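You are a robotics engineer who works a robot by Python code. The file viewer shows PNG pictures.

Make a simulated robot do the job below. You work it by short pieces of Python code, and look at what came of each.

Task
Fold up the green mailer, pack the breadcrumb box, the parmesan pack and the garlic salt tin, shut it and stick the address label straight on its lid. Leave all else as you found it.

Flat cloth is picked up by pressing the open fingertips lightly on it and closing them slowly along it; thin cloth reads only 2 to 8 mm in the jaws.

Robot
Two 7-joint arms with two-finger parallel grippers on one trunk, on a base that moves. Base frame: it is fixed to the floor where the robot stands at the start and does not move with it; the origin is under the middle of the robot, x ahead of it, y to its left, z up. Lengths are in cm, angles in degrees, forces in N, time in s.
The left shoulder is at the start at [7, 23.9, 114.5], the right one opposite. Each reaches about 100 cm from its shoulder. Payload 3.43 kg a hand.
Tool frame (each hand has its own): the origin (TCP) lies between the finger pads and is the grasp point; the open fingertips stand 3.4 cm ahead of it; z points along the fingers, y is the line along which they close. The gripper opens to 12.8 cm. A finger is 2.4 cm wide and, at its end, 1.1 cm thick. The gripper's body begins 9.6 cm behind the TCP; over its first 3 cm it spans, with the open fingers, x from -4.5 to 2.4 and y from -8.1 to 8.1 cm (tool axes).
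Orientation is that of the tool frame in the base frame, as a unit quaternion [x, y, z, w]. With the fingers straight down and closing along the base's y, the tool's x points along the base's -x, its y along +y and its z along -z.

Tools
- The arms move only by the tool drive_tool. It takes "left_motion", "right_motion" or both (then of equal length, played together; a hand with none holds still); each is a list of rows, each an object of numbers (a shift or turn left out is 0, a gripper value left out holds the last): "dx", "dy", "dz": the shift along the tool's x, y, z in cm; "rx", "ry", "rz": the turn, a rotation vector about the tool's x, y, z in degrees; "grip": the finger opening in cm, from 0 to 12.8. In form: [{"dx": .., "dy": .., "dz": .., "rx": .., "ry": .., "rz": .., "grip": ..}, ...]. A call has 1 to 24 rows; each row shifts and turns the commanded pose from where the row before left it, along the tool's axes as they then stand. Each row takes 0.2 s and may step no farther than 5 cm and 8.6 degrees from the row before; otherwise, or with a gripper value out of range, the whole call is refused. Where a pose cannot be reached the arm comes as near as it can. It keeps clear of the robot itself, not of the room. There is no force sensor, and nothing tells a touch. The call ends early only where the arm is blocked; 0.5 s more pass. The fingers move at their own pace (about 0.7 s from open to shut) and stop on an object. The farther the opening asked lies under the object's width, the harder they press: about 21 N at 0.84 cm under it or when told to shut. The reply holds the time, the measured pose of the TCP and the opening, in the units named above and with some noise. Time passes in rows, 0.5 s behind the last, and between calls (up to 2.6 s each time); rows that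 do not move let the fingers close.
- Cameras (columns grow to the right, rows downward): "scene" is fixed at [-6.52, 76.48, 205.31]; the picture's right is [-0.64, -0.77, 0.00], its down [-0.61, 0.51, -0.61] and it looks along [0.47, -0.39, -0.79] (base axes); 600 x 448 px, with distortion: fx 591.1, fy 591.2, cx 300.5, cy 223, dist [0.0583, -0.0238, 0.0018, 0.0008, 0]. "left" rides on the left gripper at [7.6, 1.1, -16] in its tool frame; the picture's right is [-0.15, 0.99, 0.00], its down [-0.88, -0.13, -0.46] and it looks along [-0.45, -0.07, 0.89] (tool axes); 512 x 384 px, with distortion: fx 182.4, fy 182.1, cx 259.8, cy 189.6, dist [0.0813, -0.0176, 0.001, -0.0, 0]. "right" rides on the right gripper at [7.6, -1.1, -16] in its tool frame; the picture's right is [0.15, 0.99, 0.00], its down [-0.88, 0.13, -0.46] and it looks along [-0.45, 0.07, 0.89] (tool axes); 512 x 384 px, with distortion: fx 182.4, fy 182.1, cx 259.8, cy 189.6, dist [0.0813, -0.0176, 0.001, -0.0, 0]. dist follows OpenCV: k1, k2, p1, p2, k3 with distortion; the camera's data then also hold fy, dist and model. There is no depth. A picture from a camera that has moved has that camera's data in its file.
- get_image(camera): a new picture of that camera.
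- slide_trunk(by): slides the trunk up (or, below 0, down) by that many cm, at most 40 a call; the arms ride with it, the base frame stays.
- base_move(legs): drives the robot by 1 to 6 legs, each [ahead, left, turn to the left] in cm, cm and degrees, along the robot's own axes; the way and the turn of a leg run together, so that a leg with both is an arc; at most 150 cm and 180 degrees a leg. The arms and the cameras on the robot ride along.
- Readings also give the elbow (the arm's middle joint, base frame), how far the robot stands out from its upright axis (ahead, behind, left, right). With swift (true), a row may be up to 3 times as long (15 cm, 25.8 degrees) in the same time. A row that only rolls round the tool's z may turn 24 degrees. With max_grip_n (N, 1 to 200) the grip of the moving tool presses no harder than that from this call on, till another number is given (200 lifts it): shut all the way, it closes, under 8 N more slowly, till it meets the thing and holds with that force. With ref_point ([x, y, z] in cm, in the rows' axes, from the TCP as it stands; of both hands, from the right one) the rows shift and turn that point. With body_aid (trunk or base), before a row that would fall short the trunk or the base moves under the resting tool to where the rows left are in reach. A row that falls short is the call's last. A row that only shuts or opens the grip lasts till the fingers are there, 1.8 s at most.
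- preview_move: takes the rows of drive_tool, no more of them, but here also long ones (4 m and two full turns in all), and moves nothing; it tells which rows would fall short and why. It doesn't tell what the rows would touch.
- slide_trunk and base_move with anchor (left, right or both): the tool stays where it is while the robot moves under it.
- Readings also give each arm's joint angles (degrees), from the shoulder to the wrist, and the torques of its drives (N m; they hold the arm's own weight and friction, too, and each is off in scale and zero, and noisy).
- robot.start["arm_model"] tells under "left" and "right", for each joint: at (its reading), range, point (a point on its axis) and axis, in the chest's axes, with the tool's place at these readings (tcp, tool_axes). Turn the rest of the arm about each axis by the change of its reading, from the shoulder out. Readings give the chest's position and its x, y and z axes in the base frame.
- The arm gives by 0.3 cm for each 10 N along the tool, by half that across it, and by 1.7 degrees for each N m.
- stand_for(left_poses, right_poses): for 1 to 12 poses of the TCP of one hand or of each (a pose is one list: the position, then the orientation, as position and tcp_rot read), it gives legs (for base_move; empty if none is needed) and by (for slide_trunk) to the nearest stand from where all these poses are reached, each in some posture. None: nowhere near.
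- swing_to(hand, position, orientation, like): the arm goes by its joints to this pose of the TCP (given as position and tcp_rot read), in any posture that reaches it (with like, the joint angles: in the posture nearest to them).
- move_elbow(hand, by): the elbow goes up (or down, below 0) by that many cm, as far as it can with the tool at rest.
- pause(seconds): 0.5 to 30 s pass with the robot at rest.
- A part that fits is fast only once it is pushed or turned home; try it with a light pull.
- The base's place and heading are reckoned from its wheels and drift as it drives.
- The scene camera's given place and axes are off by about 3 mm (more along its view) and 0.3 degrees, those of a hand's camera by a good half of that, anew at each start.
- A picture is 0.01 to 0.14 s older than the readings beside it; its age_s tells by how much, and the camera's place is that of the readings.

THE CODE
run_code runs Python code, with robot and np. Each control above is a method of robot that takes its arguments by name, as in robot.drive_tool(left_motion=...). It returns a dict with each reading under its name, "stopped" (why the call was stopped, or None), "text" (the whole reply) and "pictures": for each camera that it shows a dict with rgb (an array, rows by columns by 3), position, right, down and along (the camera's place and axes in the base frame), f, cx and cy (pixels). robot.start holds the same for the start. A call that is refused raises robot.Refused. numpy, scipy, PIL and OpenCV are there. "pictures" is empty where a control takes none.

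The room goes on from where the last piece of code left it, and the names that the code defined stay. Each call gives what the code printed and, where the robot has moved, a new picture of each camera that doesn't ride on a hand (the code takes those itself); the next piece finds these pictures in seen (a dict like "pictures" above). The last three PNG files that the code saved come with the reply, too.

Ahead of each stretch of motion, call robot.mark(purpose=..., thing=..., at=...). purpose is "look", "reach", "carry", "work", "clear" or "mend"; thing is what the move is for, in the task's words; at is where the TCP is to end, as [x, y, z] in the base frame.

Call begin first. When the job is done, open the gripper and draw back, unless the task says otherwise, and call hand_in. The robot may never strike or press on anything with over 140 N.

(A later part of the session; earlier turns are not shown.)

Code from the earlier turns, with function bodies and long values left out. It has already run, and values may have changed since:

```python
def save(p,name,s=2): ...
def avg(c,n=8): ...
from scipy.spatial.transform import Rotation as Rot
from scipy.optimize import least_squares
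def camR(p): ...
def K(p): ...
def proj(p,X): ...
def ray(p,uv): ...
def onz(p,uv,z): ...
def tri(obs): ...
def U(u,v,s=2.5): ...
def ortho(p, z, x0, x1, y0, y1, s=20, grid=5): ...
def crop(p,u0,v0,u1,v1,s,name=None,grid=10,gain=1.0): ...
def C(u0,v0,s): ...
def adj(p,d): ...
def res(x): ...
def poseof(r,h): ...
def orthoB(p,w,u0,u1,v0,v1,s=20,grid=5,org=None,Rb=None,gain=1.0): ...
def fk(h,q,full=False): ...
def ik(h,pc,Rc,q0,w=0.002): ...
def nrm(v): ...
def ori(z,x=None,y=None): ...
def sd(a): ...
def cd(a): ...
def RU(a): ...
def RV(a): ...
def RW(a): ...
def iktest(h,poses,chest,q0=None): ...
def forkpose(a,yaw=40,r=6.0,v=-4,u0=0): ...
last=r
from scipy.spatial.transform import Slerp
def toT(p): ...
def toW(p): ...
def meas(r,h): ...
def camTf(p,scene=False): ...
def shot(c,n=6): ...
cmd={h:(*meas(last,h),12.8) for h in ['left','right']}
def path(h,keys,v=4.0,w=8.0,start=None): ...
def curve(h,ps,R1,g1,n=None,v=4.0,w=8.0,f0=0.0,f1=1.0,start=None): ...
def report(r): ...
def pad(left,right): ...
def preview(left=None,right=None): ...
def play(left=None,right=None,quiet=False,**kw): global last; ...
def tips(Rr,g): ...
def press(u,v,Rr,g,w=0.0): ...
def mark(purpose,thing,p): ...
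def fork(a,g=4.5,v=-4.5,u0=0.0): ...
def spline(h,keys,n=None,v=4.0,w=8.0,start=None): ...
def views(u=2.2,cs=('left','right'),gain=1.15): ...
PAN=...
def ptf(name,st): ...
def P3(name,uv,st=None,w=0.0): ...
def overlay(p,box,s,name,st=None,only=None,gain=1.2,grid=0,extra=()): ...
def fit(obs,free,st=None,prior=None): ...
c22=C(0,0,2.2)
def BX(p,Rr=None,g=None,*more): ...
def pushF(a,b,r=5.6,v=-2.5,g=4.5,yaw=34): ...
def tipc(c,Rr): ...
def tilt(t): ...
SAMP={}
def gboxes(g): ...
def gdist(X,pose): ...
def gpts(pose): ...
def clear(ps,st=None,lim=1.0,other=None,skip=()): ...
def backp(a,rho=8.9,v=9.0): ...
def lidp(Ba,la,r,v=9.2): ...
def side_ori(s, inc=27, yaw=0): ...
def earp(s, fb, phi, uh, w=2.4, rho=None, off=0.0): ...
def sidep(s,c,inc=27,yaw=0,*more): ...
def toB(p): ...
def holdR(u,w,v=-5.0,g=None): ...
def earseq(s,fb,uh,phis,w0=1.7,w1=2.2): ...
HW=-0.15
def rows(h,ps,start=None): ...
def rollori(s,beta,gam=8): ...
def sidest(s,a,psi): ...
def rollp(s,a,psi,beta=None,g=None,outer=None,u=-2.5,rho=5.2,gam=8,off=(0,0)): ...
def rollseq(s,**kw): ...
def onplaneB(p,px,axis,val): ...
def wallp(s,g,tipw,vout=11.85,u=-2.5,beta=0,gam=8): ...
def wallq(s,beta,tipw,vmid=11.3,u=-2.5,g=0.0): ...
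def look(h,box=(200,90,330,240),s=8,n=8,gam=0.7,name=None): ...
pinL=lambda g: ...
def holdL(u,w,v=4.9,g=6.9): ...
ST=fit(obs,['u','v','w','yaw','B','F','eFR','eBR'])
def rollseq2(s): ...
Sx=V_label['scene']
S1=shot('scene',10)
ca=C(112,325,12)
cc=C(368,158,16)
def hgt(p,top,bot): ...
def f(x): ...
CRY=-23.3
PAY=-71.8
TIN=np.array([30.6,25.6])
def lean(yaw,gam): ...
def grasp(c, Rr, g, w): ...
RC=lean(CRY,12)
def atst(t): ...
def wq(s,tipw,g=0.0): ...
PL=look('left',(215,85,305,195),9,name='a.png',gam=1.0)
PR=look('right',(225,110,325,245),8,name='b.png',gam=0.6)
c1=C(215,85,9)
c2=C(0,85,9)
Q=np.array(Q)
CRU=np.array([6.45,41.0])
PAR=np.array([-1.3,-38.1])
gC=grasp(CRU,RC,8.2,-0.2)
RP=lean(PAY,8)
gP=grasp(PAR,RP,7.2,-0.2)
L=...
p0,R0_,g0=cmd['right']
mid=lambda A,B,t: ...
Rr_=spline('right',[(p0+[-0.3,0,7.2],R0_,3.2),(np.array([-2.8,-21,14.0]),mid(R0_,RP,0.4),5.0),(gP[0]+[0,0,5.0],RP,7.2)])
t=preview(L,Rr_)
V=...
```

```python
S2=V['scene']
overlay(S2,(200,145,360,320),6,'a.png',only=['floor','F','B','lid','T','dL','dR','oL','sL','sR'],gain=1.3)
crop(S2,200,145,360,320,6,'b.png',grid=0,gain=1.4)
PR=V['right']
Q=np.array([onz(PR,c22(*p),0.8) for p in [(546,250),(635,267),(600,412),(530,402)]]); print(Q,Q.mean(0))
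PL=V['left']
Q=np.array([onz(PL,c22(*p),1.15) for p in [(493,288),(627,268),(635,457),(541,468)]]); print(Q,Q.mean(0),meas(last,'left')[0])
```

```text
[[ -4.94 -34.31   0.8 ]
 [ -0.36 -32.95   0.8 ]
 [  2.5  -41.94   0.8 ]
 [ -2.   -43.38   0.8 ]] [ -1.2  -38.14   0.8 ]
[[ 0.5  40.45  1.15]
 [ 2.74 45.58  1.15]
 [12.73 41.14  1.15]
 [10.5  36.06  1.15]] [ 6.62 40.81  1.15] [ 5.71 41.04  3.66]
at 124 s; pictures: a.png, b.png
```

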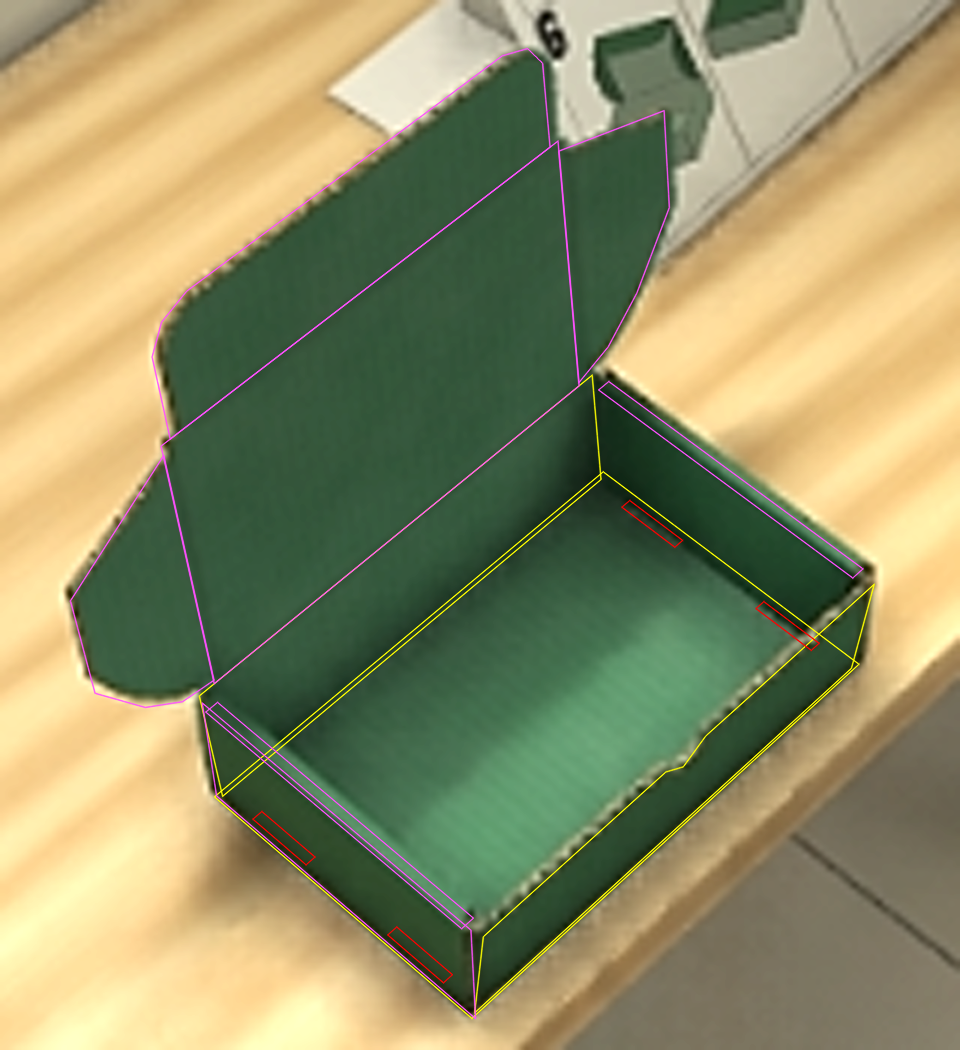

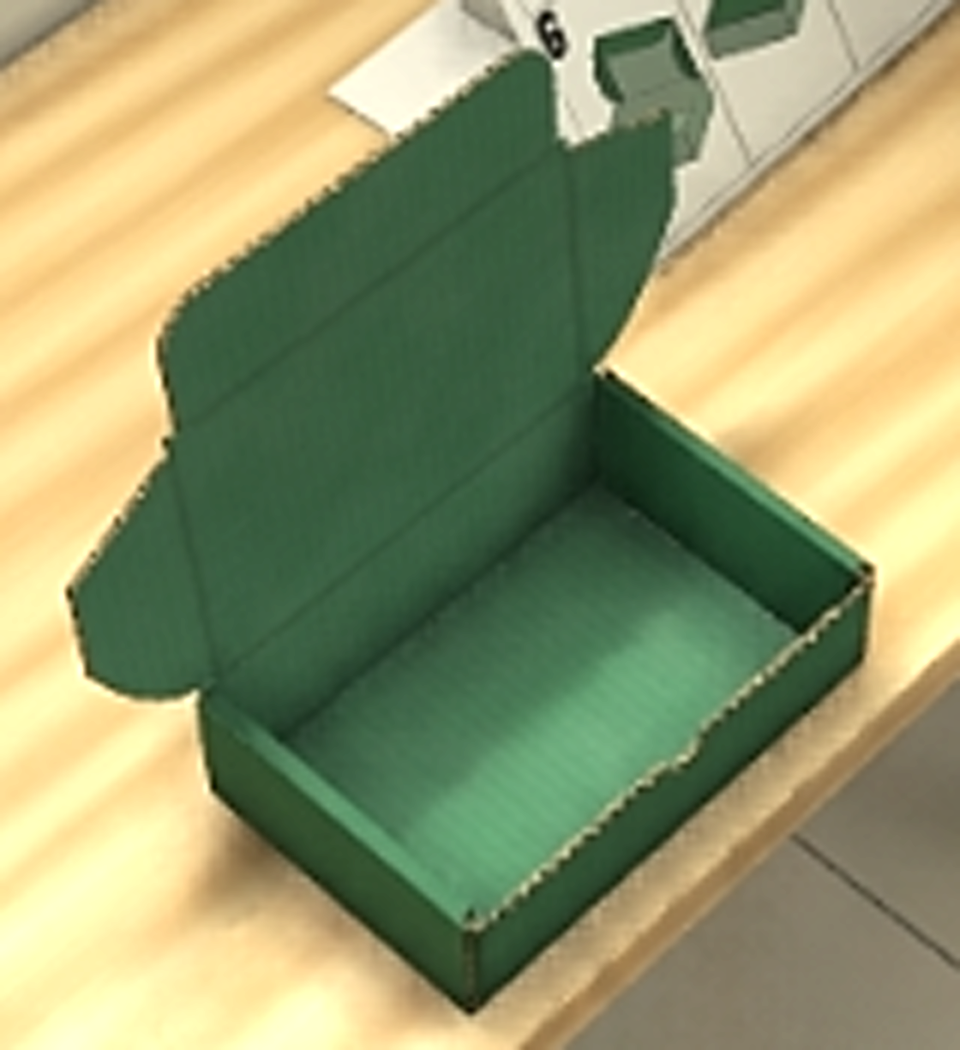

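```python
ST.update(u=0.55,v=-0.1,F=87)
from scipy.spatial import cKDTree
def held(c,size,yaw,pose):
    t=np.linspace(-.5,.5,13); G=np.array(np.meshgrid(t,t,[0,1])).reshape(3,-1).T*size
    return pose[1].inv().apply(RW(yaw).apply(G)+c-pose[0])
def hclear(ps,H,lim=1.0,st=None):
    for i,q in enumerate(ps):
        X=q[0]+q[1].apply(H); T=cKDTree(X); o=[]
        for k in PAN:
            d=T.query(P3(k,SAMP[k],st or ST,w=-0.15))[0].min()-0.15
            if d<lim: o.append('%s %.1f'%(k,d))
        if o: print('held',i,q[0],o)
HC=held(np.array([6.62,40.81,-0.3]),np.array([10.9,5.6,1.45]),CRY,meas(last,'left'))
RC0=lean(0,12); pc=np.array([0.72,5.55,3.9]); g=5.1
L=spline('left',[(np.array([4.5,38.5,8.5]),RC,g),(np.array([-0.2,20,13.5]),mid(RC,RC0,0.8),g),(pc+[-0.1,0.5,8.7],RC0,g),(pc+[0,0,2.2],RC0,g,3.0)])
L+=[(pc+[0,0,0.6],RC0,g),(pc,RC0,g),(pc,RC0,g),(pc,RC0,6.3)]
clear(L,lim=0.9); hclear(L,HC,0.9)
PAR=np.array([-1.22,-38.12]); gP=grasp(PAR,RP,7.2,-0.13)
Rr_=[(gP[0]+[0,0,3.0],RP,7.2),(gP[0]+[0,0,1.2],RP,7.2),(gP[0]+[0,0,0.3],RP,7.2),(gP[0],RP,6.8),(gP[0],RP,4.1)]
Rr_=[cmd['right']]*(len(L)-len(Rr_)-3)+Rr_
preview(L,Rr_)
```

```text
13 [0.72 5.55 4.5 ] sL/fing+ 0.8
14 [0.72 5.55 3.9 ] floor/tip+ 0.3; sL/fing+ 0.8; table 0.6
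15 [0.72 5.55 3.9 ] floor/tip+ 0.3; sL/fing+ 0.8; table 0.6
16 [0.72 5.55 3.9 ] floor/tip+ 0.3; eFL/fing+ 0.7; eBL/fing+ 0.7; sL/fing+ 0.2; iL/fing+ 0.4; table 0.6
held 12 [0.72 5.55 6.1 ] ['B 0.9']
held 13 [0.72 5.55 4.5 ] ['floor 0.5', 'B 0.8']
held 14 [0.72 5.55 3.9 ] ['floor -0.1', 'B 0.7']
held 15 [0.72 5.55 3.9 ] ['floor -0.1', 'B 0.7']
held 16 [0.72 5.55 3.9 ] ['floor -0.1', 'B 0.7']
17 rows; every row is in reach
at 124 s; pictures: scene
```

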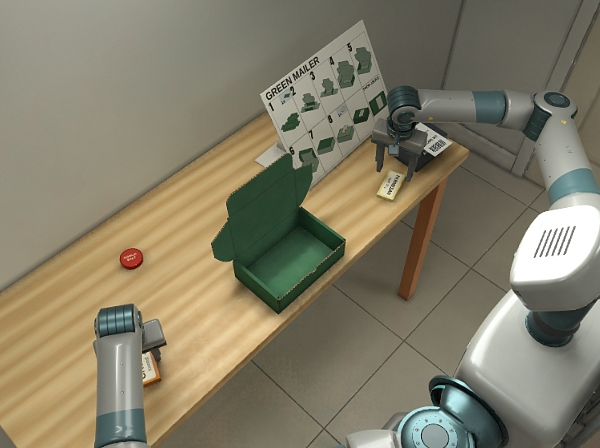

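```python
pc=np.array([0.72,5.4,3.75])
L=spline('left',[(np.array([4.5,38.5,8.5]),RC,g),(np.array([-0.2,20,13.5]),mid(RC,RC0,0.8),g),(pc+[-0.1,0.5,8.7],RC0,g),(pc+[0,0,2.2],RC0,g,3.0)])
L+=[(pc+[0,0,0.6],RC0,g),(pc,RC0,g),(pc,RC0,g),(pc,RC0,6.15)]
mark('carry','breadcrumb box',pc)
r=play(L,Rr_)
V=views()
```

```text
left at [0.53 5.44 3.77] err [-0.19  0.04  0.02] rot [ 0.1  0.3 -0. ] g 6.11 q [82.8, 22.9, -89.6, 103.8, 71.0, -87.3, 81.2] tq [18.48, 0.09, 14.41, 1.72, -0.26, 0.18, 0.09]
right at [ -1.45 -37.65   3.48] err [-0.1   0.08  0.08] rot [ 0.1  0.3 -0. ] g 4.74 q [76.0, 56.4, -79.9, 105.0, -104.8, 94.4, -60.6] tq [21.77, 4.26, 9.23, 0.64, -0.09, -0.19, -0.49]
at 129 s; pictures: scene, left.png, right.png, cS.png
```

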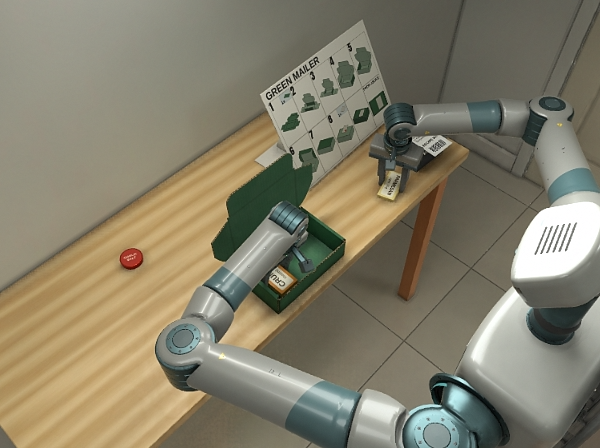

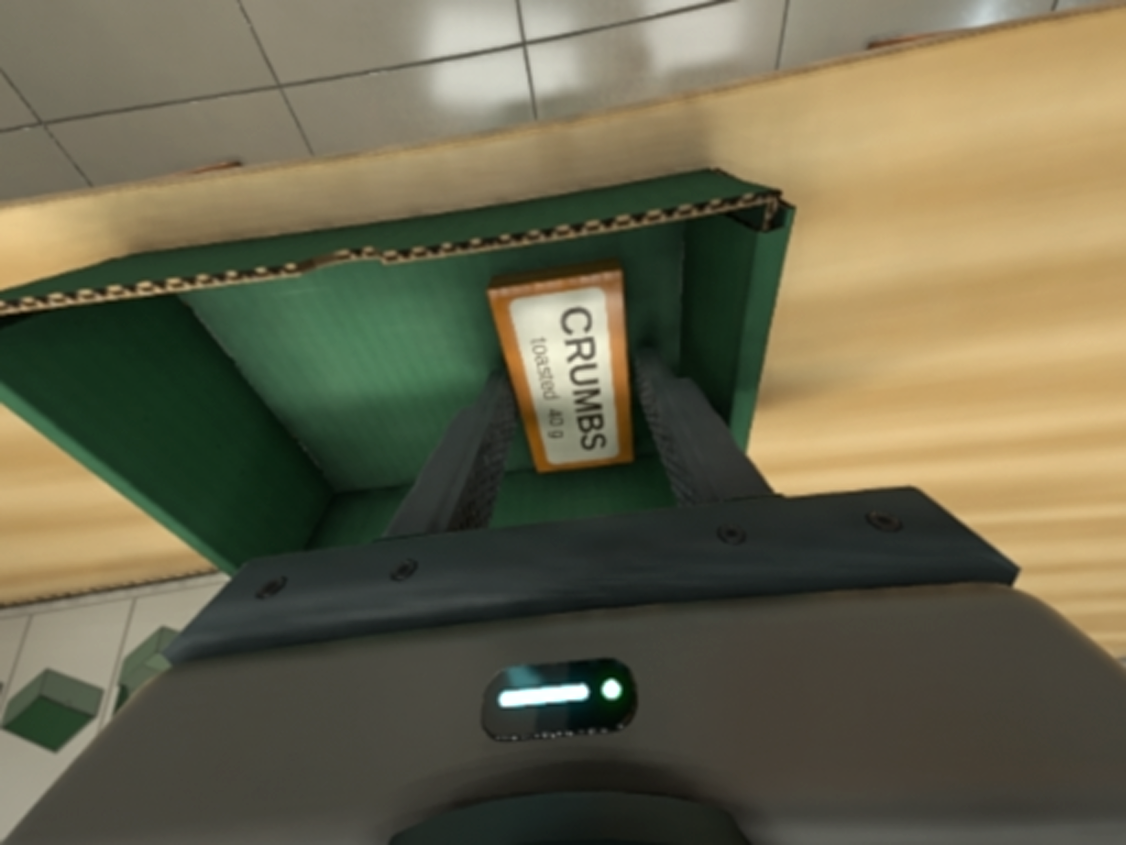

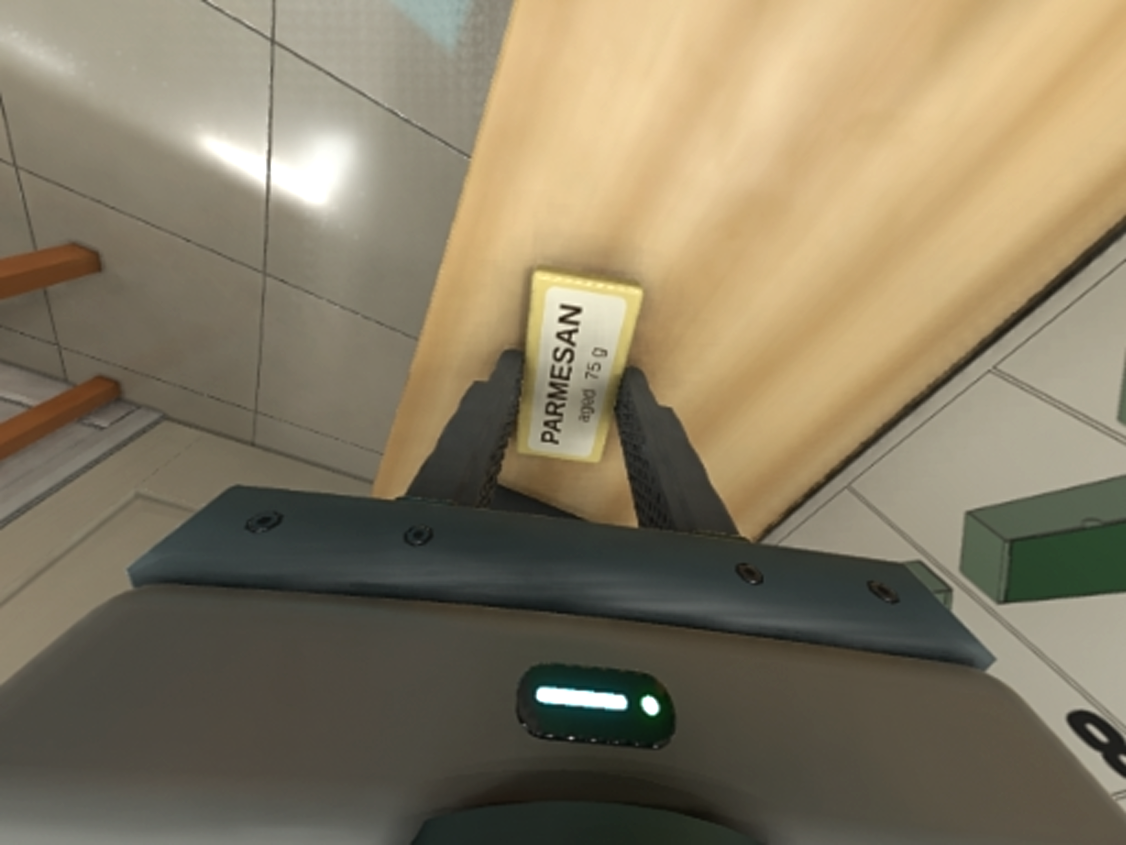

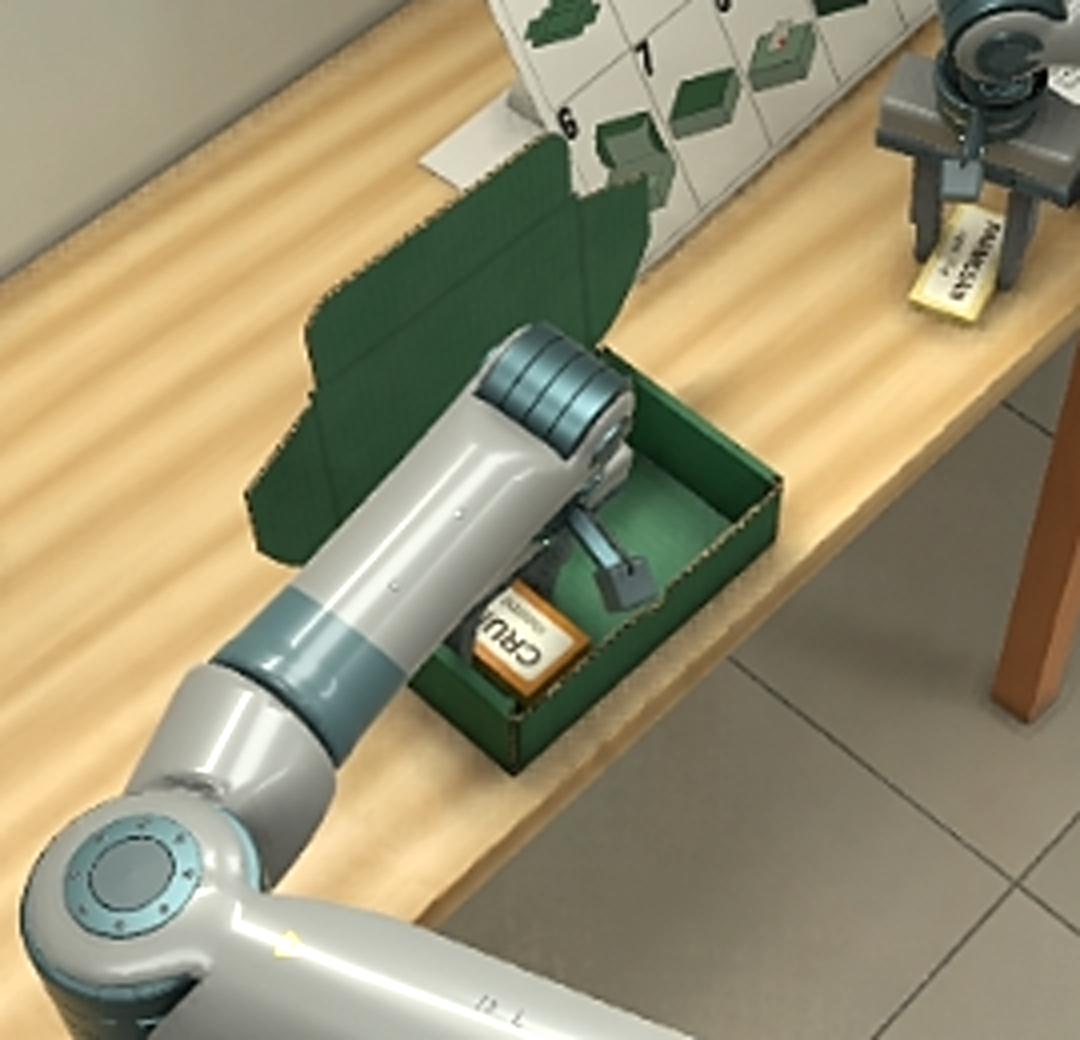

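```python
PL=V['left']; Q=np.array([onz(PL,c22(*p),1.45) for p in [(487,291),(624,272),(634,461),(537,472)]]); print(Q,Q.mean(0)); CRQ=Q
PR=V['right']; Q=np.array([onz(PR,c22(*p),0.8) for p in [(531,279),(643,298),(599,462),(517,452)]]); print(Q,Q.mean(0))
HP=held(np.array([*Q.mean(0)[:2],-0.3]),np.array([10.0,4.75,1.1]),PAY,meas(last,'right'))
RT=lean(0,28); gT=grasp(TIN,RT,8.0,-0.2); print(gT[0])
p0,R0_,g0=cmd['left']
L=spline('left',[(p0+[-0.3,0,8.2],R0_,6.15),(np.array([1.0,20,13.5]),mid(R0_,RT,0.3),6.8),(np.array([12,28,12.5]),mid(R0_,RT,0.8),7.6),(gT[0]+[-1.5,0,4.5],RT,8.0)],v=4.4)
clear(L,lim=1.5,skip=('floor',))
RP0=lean(0,8); pp=np.array([1.6,-6.25,3.4+0.33]); g=4.1
Rr_=spline('right',[(np.array([-1.6,-36.5,7.5]),RP,g,2.5),(np.array([-1.0,-22,13.5]),mid(RP,RP0,0.62),g),(pp+[-0.3,-0.6,8.7],RP0,g),(pp+[0,0,2.2],RP0,g,3.0)])
Rr_+=[(pp+[0,0,0.6],RP0,g),(pp,RP0,g),(pp,RP0,g),(pp,RP0,5.35)]
clear(Rr_,lim=0.9,other=L); hclear(Rr_,HP,0.9)
X=pp+RP0.apply(HP); print(X.min(0),X.max(0))
print(len(L),len(Rr_)); preview(L,Rr_)
```

```text
[[-4.12  2.49  1.45]
 [-4.03  8.17  1.45]
 [ 6.94  8.07  1.45]
 [ 6.86  2.37  1.45]] [1.41 5.28 1.45]
[[ -5.15 -34.38   0.8 ]
 [ -0.47 -32.91   0.8 ]
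 [  2.39 -42.1    0.8 ]
 [ -2.08 -43.61   0.8 ]] [ -1.33 -38.25   0.8 ]
[29.05 25.6   3.37]
0 [0.53 5.4  8.33] eFL/tip+ 1.4; eBL/tip+ 1.4; sL/tip+ 1.0; iL/tip+ 1.1
14 [ 1.6  -6.25  4.33] floor/tip+ 0.8; sR/fing- 0.8
15 [ 1.6  -6.25  3.73] floor/tip+ 0.2; sR/fing- 0.8; table 0.5
16 [ 1.6  -6.25  3.73] floor/tip+ 0.2; sR/fing- 0.8; table 0.5
17 [ 1.6  -6.25  3.73] floor/tip+ 0.2; eFR/fing- 0.7; eBR/fing- 0.7; sR/fing- 0.2; iR/fing- 0.3; table 0.5
held 13 [ 1.6  -6.25  5.93] ['B 0.8']
held 14 [ 1.6  -6.25  4.33] ['floor 0.5', 'B 0.6']
held 15 [ 1.6  -6.25  3.73] ['floor -0.0', 'B 0.6']
held 16 [ 1.6  -6.25  3.73] ['floor -0.0', 'B 0.6']
held 17 [ 1.6  -6.25  3.73] ['floor -0.0', 'B 0.6']
[-2.78 -8.69 -0.08] [ 7.22 -3.93  1.08]
15 18
18 rows; every row is in reach
at 129 s; pictures: scene
```

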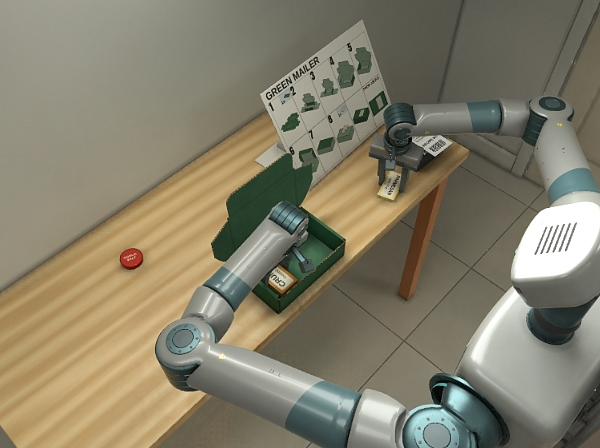

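```python
pp=np.array([1.1,-6.25,3.75])
Rr_=spline('right',[(np.array([-1.6,-36.5,7.5]),RP,g,2.5),(np.array([-1.0,-22,13.5]),mid(RP,RP0,0.62),g),(pp+[-0.3,-0.6,8.7],RP0,g),(pp+[0,0,2.2],RP0,g,3.0)])
Rr_+=[(pp+[0,0,0.6],RP0,g),(pp,RP0,g),(pp,RP0,g),(pp,RP0,5.35)]
mark('carry','parmesan pack',pp)
r=play(L,Rr_)
V=views()
```

```text
left at [27.37 25.63  7.93] err [-0.18  0.03  0.06] rot [ 0.2  0.2 -0.3] g 8.01 q [84.7, 27.2, -84.2, 60.7, 67.9, -67.6, 36.0] tq [22.18, -0.5, 12.46, 1.27, -0.23, 0.5, 0.16]
right at [ 1.09 -6.17  3.81] err [-0.01  0.08  0.06] rot [ 0.   0.2 -0.1] g 5.33 q [80.0, 24.5, -83.8, 101.6, -106.4, 91.7, -104.1] tq [26.85, 0.96, 9.56, 0.68, -0.04, -0.02, -0.43]
at 133 s; pictures: scene, left.png, right.png, cS.png
```

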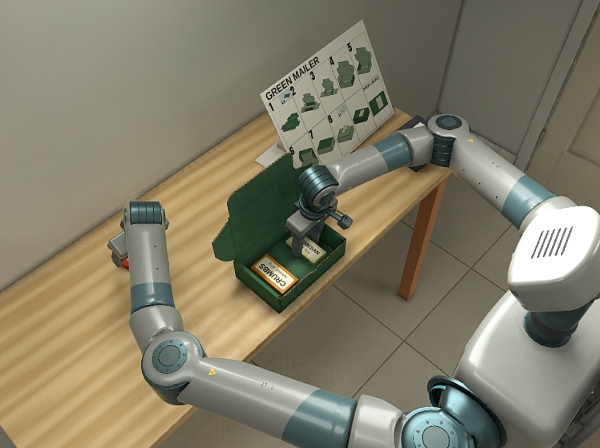

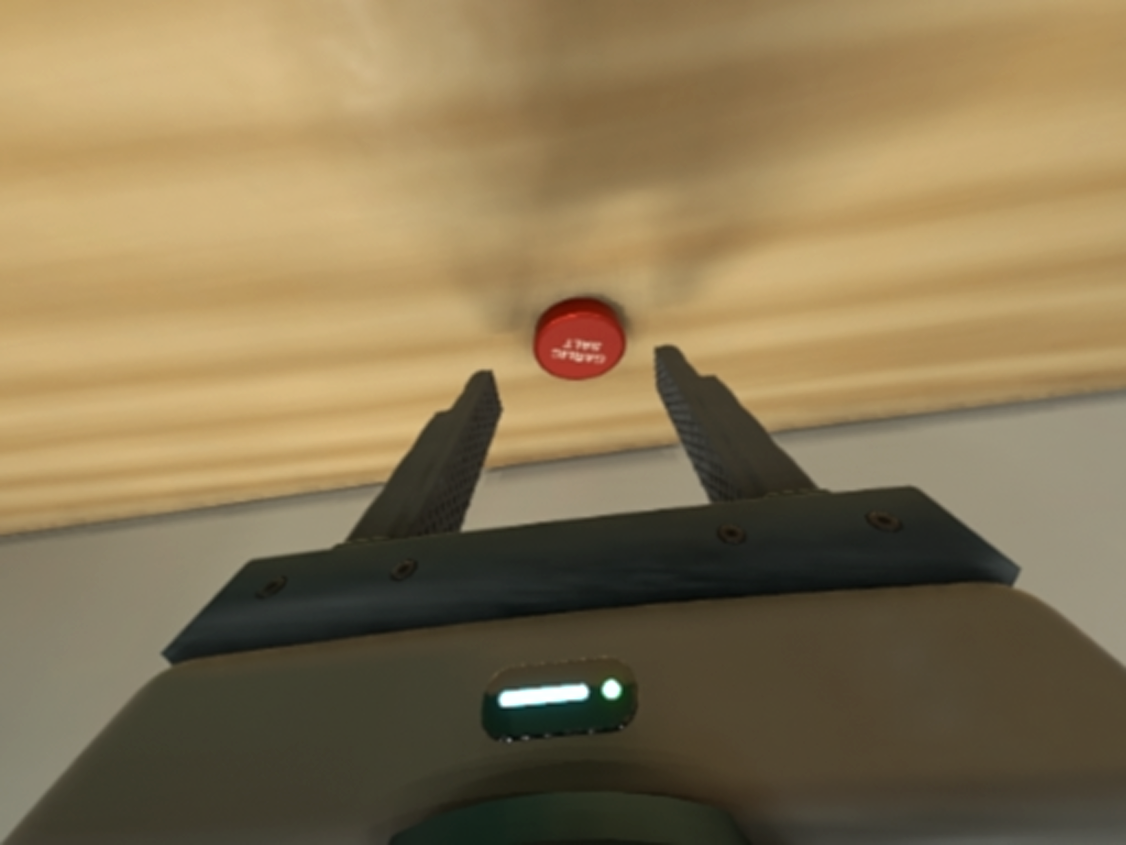

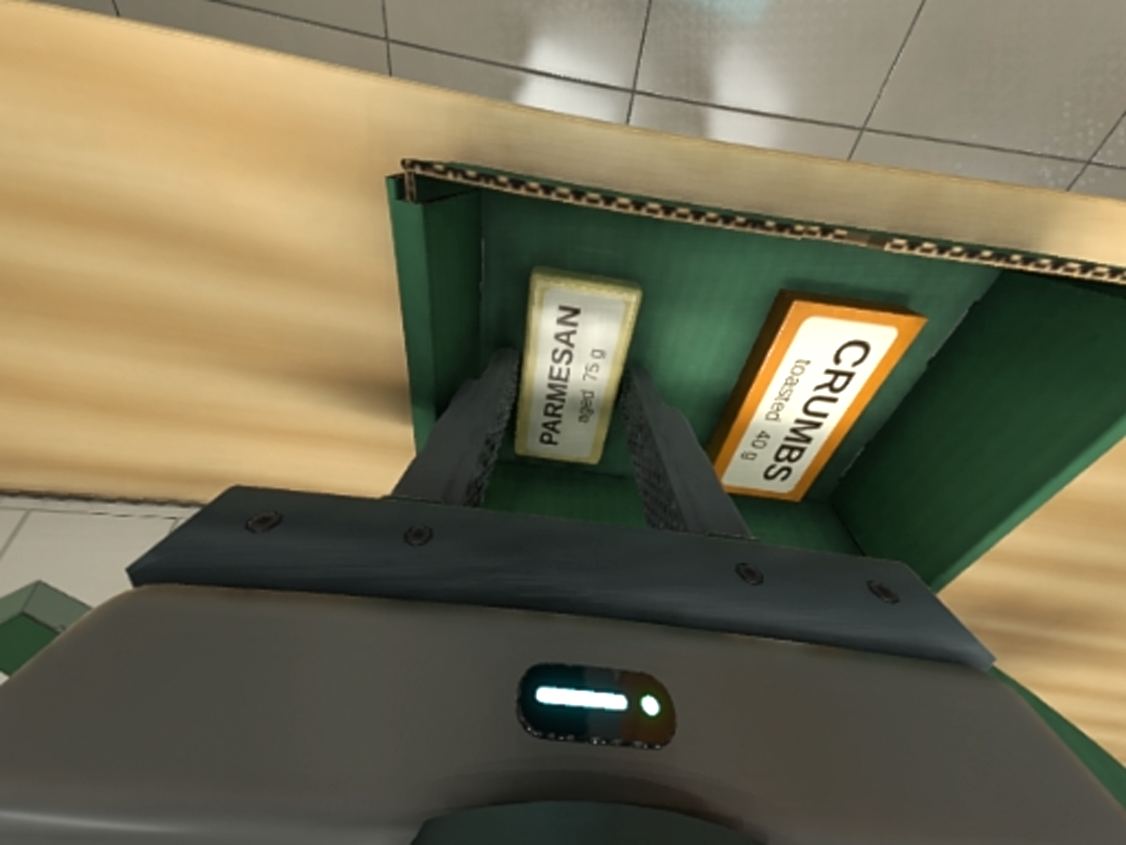

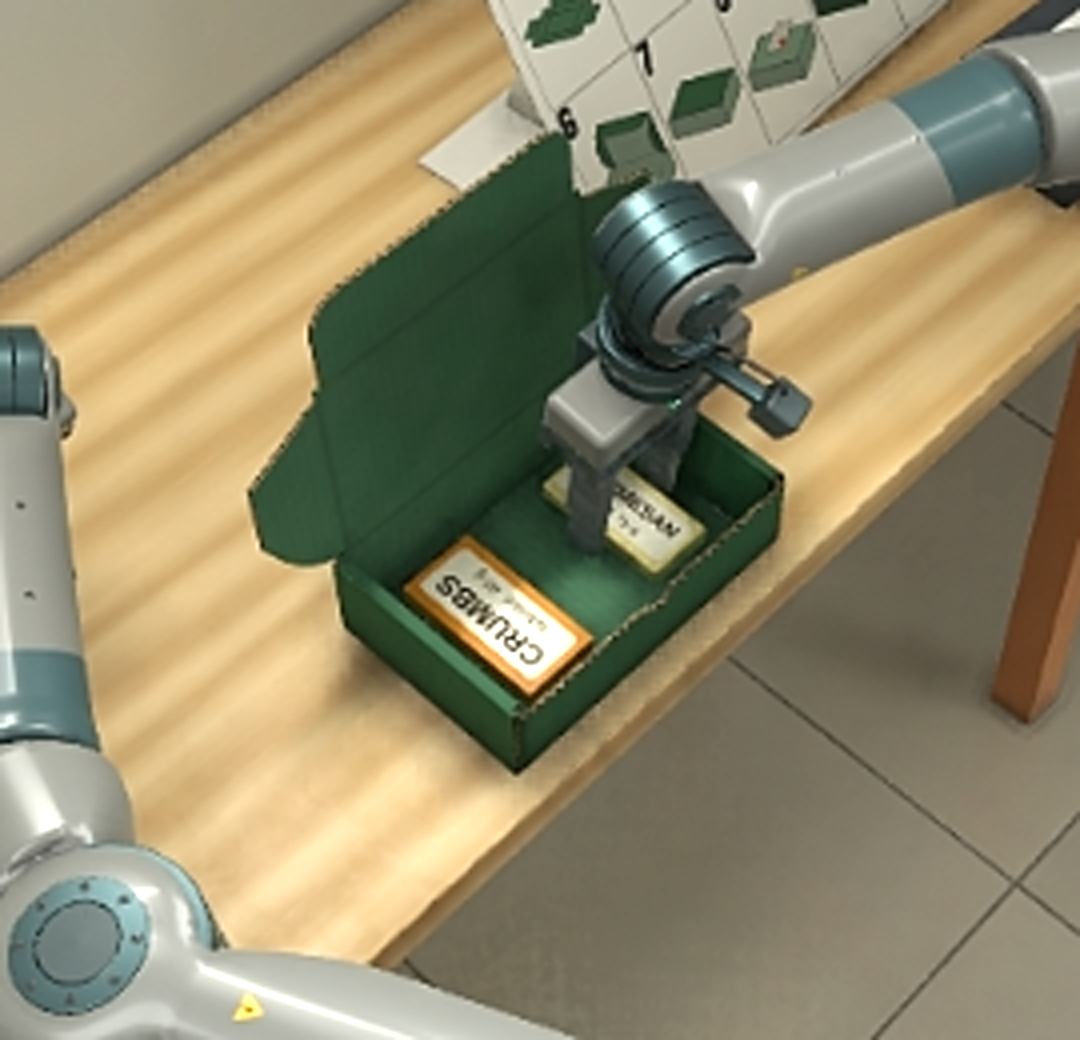

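```python
PL=look('left',(235,125,295,185),14,name='a.png',gam=1.0)
PR=V['right']; Q=np.array([onz(PR,c22(*p),1.1) for p in [(529,277),(642,293),(598,465),(514,455)]]); print(Q,Q.mean(0))
Q=np.array([onz(PR,c22(*p),1.45) for p in [(795,297),(927,319),(800,502),(718,492)]]); print(Q,Q.mean(0))
def flapq(s,phi,g,a=12.6,rad=4.1,st=None,tilt=0):
    n='dL' if s>0 else 'dR'; st=dict(st or ST); st[n]=phi; Rm,t=ptf(n,st)
    Rf=ori([-cd(tilt),-s*sd(tilt),0],x=[0,s,0])
    return (Rm@np.array([14.2+a,s*(10.45+rad),HW])+t,Rot.from_matrix(Rm)*Rf,g)
chest=toT(last['chest position']); print(chest,HW)
for dz in (0,10,18):
    print('trunk',dz)
    iktest('right',[flapq(-1,ph,0)[:2] for ph in (0,45,90,135)],chest+[0,0,dz],last['right_joint angles'])
    iktest('left',[flapq(1,ph,0)[:2] for ph in (0,45,90,135)],chest+[0,0,dz],[82.8, 22.9, -89.6, 103.8, 71.0, -87.3, 81.2])
```

```text
[[-3.39 -8.92  1.1 ]
 [-3.46 -4.01  1.1 ]
 [ 6.61 -4.07  1.1 ]
 [ 6.64 -8.93  1.1 ]] [ 1.6  -6.48  1.1 ]
[[-4.27  2.23  1.45]
 [-4.08  7.91  1.45]
 [ 7.12  7.95  1.45]
 [ 7.18  3.13  1.45]] [1.49 5.31 1.45]
[-60.11   0.53  32.42] -0.15
trunk 0
right [  9.44 -14.65  19.19] err 11.02 [ 124.   23. -130.  105.  -90.   57. -172.] elbow [-19. -38.  54.]
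right [  6.55 -13.45  19.41] err 0.01 [ 105.   24. -100.   79.  -72.   92. -172.] elbow [-14. -38.  42.]
right [  5.35 -10.55  19.5 ] err 0.00 [ 108.   22. -105.   80.  -68.   88. -125.] elbow [-14. -37.  44.]
right [ 6.55 -7.65 19.41] err 0.00 [ 110.   17. -110.   75.  -64.   85.  -82.] elbow [-14. -33.  46.]
left [ 9.44 14.45 19.19] err 0.00 [  93.   22.  -78.   71.   92. -106.  -40.] elbow [-13.  37.  35.]
left [ 6.55 13.25 19.41] err 0.00 [  93.   23.  -79.   78.   94. -105.   11.] elbow [-13.  38.  35.]
left [ 5.35 10.35 19.5 ] err 0.00 [  94.   21.  -80.   80.   96. -104.   60.] elbow [-13.  37.  36.]
left [ 6.55  7.45 19.41] err 0.00 [  95.   17.  -82.   75.   96. -103.  104.] elbow [-12.  34.  37.]
trunk 10
right [  9.44 -14.65  19.19] err 9.35 [ 123.   14. -147.  105.  -94.   36. -172.] elbow [-17. -33.  63.]
right [  6.55 -13.45  19.41] err 0.01 [ 102.   24. -110.   81.  -73.   80. -172.] elbow [-14. -38.  50.]
right [  5.35 -10.55  19.5 ] err 0.00 [ 105.   21. -114.   83.  -69.   76. -125.] elbow [-13. -36.  52.]
right [ 6.55 -7.65 19.41] err 0.00 [ 107.   15. -119.   78.  -64.   73.  -82.] elbow [-13. -32.  53.]
left [ 9.44 14.45 19.19] err 0.00 [ 86.  23. -83.  73.  89. -97. -40.] elbow [-13.  38.  40.]
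left [ 6.55 13.25 19.41] err 0.00 [ 86.  24. -83.  81.  89. -97.  11.] elbow [-13.  39.  40.]
left [ 5.35 10.35 19.5 ] err 0.00 [ 86.  22. -82.  82.  89. -98.  60.] elbow [-13.  38.  40.]
left [ 6.55  7.45 19.41] err 0.00 [ 86.  18. -82.  77.  89. -98. 104.] elbow [-12.  34.  40.]
trunk 18
right [  9.44 -14.65  19.19] err 8.32 [ 114.   14. -147.  101.  -98.   35. -172.] elbow [-14. -32.  65.]
right [  6.55 -13.45  19.41] err 0.01 [  96.   23. -113.   80.  -77.   73. -172.] elbow [-13. -37.  54.]
right [  5.35 -10.55  19.5 ] err 0.00 [  98.   20. -117.   81.  -74.   70. -124.] elbow [-12. -35.  55.]
right [ 6.55 -7.65 19.41] err 0.00 [ 100.   14. -121.   77.  -69.   68.  -81.] elbow [-12. -31.  56.]
left [ 9.44 14.45 19.19] err 0.00 [ 81.  23. -87.  72.  86. -90. -41.] elbow [-13.  38.  45.]
left [ 6.55 13.25 19.41] err 0.00 [ 80.  24. -86.  79.  85. -91.  10.] elbow [-14.  39.  44.]
left [ 5.35 10.35 19.5 ] err 0.00 [ 79.  22. -84.  81.  84. -92.  59.] elbow [-13.  37.  44.]
left [ 6.55  7.45 19.41] err 0.00 [ 79.  18. -83.  76.  83. -93. 103.] elbow [-12.  34.  43.]
at 133 s; pictures: a.png
```

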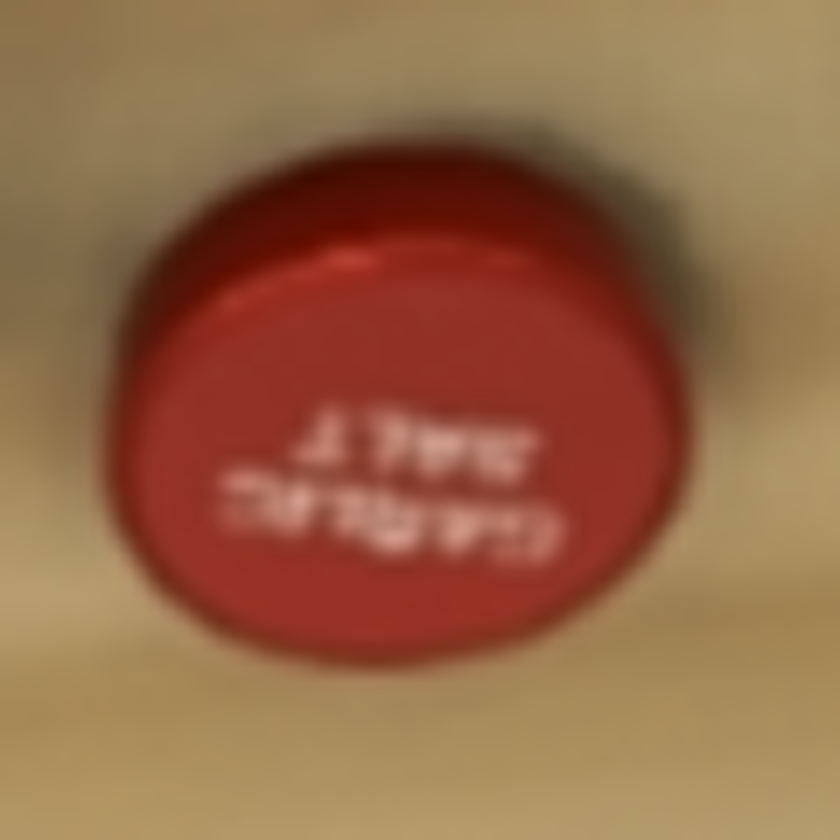

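```python
c3=C(235,125,14)
top=np.array([c3(*p) for p in [(103,460),(150,590),(260,655),(400,668),(560,620),(660,530),(693,430),(350,245),(500,245),(220,295)]])
bot=np.array([c3(*p) for p in [(190,215),(300,160),(420,142),(540,170)]])
def f(x):
    u,v,r,h=x
    return [np.hypot(*(onz(PL,p,h)[:2]-[u,v]))-r for p in top]+[np.hypot(*(onz(PL,p,-0.3)[:2]-[u,v]))-r for p in bot]
r=least_squares(f,[30,25,2.8,1.2]); print(r.x,r.fun.round(2)); TIN=r.x[:2]
def flapq(s,phi,g,a=12.6,rad=4.1,st=None,tilt=0):
    n='dL' if s>0 else 'dR'; st=dict(st or ST); st[n]=phi; Rm,t=ptf(n,st)
    Rf=ori([-cd(tilt),-s*sd(tilt),0],x=[0,1,0])
    return (Rm@np.array([14.2+a,s*(10.45+rad),HW])+t,Rot.from_matrix(Rm)*Rf,g)
for dz in (0,10):
    print('trunk',dz)
    iktest('right',[(cmd['right'][0]+[0,-4,15],lean(-45,8))]+[flapq(-1,0,0,a=18)[:2]]+[flapq(-1,ph,0)[:2] for ph in (0,45,90,135)],chest+[0,0,dz],last['right_joint angles'])
ST.update(v=-0.25)
gT=grasp(TIN,RT,8.0,-0.15); print(gT[0])
L=[(gT[0]+[-0.8,0,2.6],RT,8.0),(gT[0]+[-0.2,0,1.0],RT,8.0),(gT[0]+[0,0,0.2],RT,8.0),(gT[0],RT,7.5),(gT[0],RT,4.9),(gT[0],RT,4.9)]
hR=flapq(-1,0,3.6,a=17.6); print(hR[0])
p0,R0_,g0=cmd['right']
Rr_=spline('right',[(p0+[-0.3,0,8],R0_,5.35),(np.array([1.0,-11,21]),mid(R0_,hR[1],0.55),4.6),(np.array([5.5,-14.3,25.0]),mid(R0_,hR[1],0.92),3.9),hR])
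clear(Rr_,lim=1.5,skip=('floor',))
preview(L,Rr_)
```

```text
[30.82 26.04  2.81  0.97] [-0.02  0.01  0.03 -0.   -0.02 -0.02  0.02  0.    0.02 -0.02 -0.01 -0.01  0.02 -0.01]
trunk 0
right [  1.1  -10.25  18.75] err 0.00 [ 92.  25. -78.  98. -93. 106. -63.] elbow [-13. -39.  35.]
right [  9.85 -14.65  24.58] err 0.00 [ 96.  21. -75.  67. -88. 111. -42.] elbow [-13. -36.  38.]
right [  9.44 -14.65  19.19] err 0.00 [ 92.  22. -76.  71. -90. 107. -40.] elbow [-13. -37.  35.]
right [  6.55 -13.45  19.41] err 0.00 [ 92.  24. -76.  79. -87. 107.  11.] elbow [-13. -38.  35.]
right [  5.35 -10.55  19.5 ] err 0.00 [ 92.  22. -77.  80. -86. 106.  60.] elbow [-13. -37.  35.]
right [ 6.55 -7.65 19.41] err 0.00 [ 93.  18. -79.  75. -86. 105. 104.] elbow [-12. -34.  35.]
trunk 10
right [  1.1  -10.25  18.75] err 0.00 [  82.   25.  -80.  100. -103.  102.  -63.] elbow [-14. -39.  38.]
right [  9.85 -14.65  24.58] err 0.00 [ 87.  22. -74.  72. -94. 106. -41.] elbow [-13. -37.  41.]
right [  9.44 -14.65  19.19] err 0.00 [ 82.  23. -75.  74. -97. 102. -41.] elbow [-13. -38.  38.]
right [  6.55 -13.45  19.41] err 0.00 [ 81.  24. -73.  81. -97. 104.  10.] elbow [-14. -38.  37.]
right [  5.35 -10.55  19.5 ] err 0.00 [ 79.  22. -71.  83. -98. 105.  59.] elbow [-13. -37.  36.]
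right [ 6.55 -7.65 19.41] err 0.00 [  79.   17.  -70.   78. -101.  106.  103.] elbow [-12. -33.  36.]
[29.24 26.04  3.42]
[  9.82 -14.8   24.18]
0 [ 0.91 -6.25  8.17] eFR/tip- 1.4; eBR/tip- 1.3; sR/tip- 0.9; iR/tip- 1.0
14 rows; every row is in reach
at 133 s; pictures: scene
```

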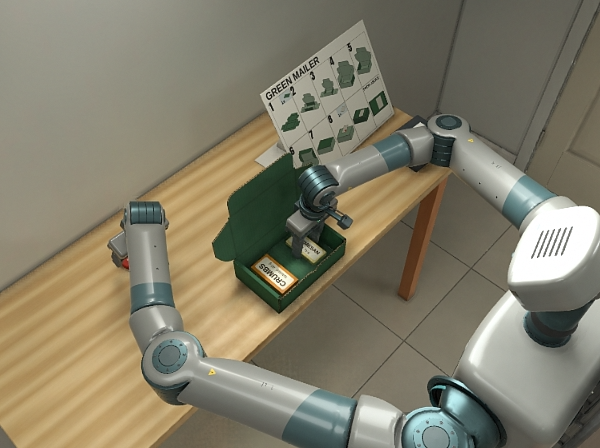

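```python
TIN=np.array([30.8,25.95]); gT=grasp(TIN+[0.6,0],RT,8.0,-0.2)
L=[(gT[0]+[-0.9,0,2.6],RT,8.0),(gT[0]+[-0.2,0,1.0],RT,8.0),(gT[0]+[0,0,0.2],RT,8.0),(gT[0],RT,7.5),(gT[0],RT,4.9),(gT[0],RT,4.9)]
mark('reach','garlic salt tin',gT[0])
r=play(L,Rr_)
V=views()
```

```text
left at [29.8  25.85  3.58] err [-0.05 -0.1   0.21] rot [-0.  -0.3 -0.1] g 5.44 q [81.7, 23.0, -84.2, 50.2, 68.3, -61.9, 30.8] tq [20.28, -0.08, 9.26, 1.6, 0.1, 0.41, 0.05]
right at [  9.66 -14.76  24.65] err [-0.17  0.04  0.47] rot [-0.2  0.1 -0. ] g 3.58 q [104.1, 22.4, -90.1, 68.7, -76.7, 102.6, -42.2] tq [30.91, -0.12, 8.08, -1.58, 0.12, -0.12, -0.45]
at 137 s; pictures: scene, left.png, right.png, cS.png
```

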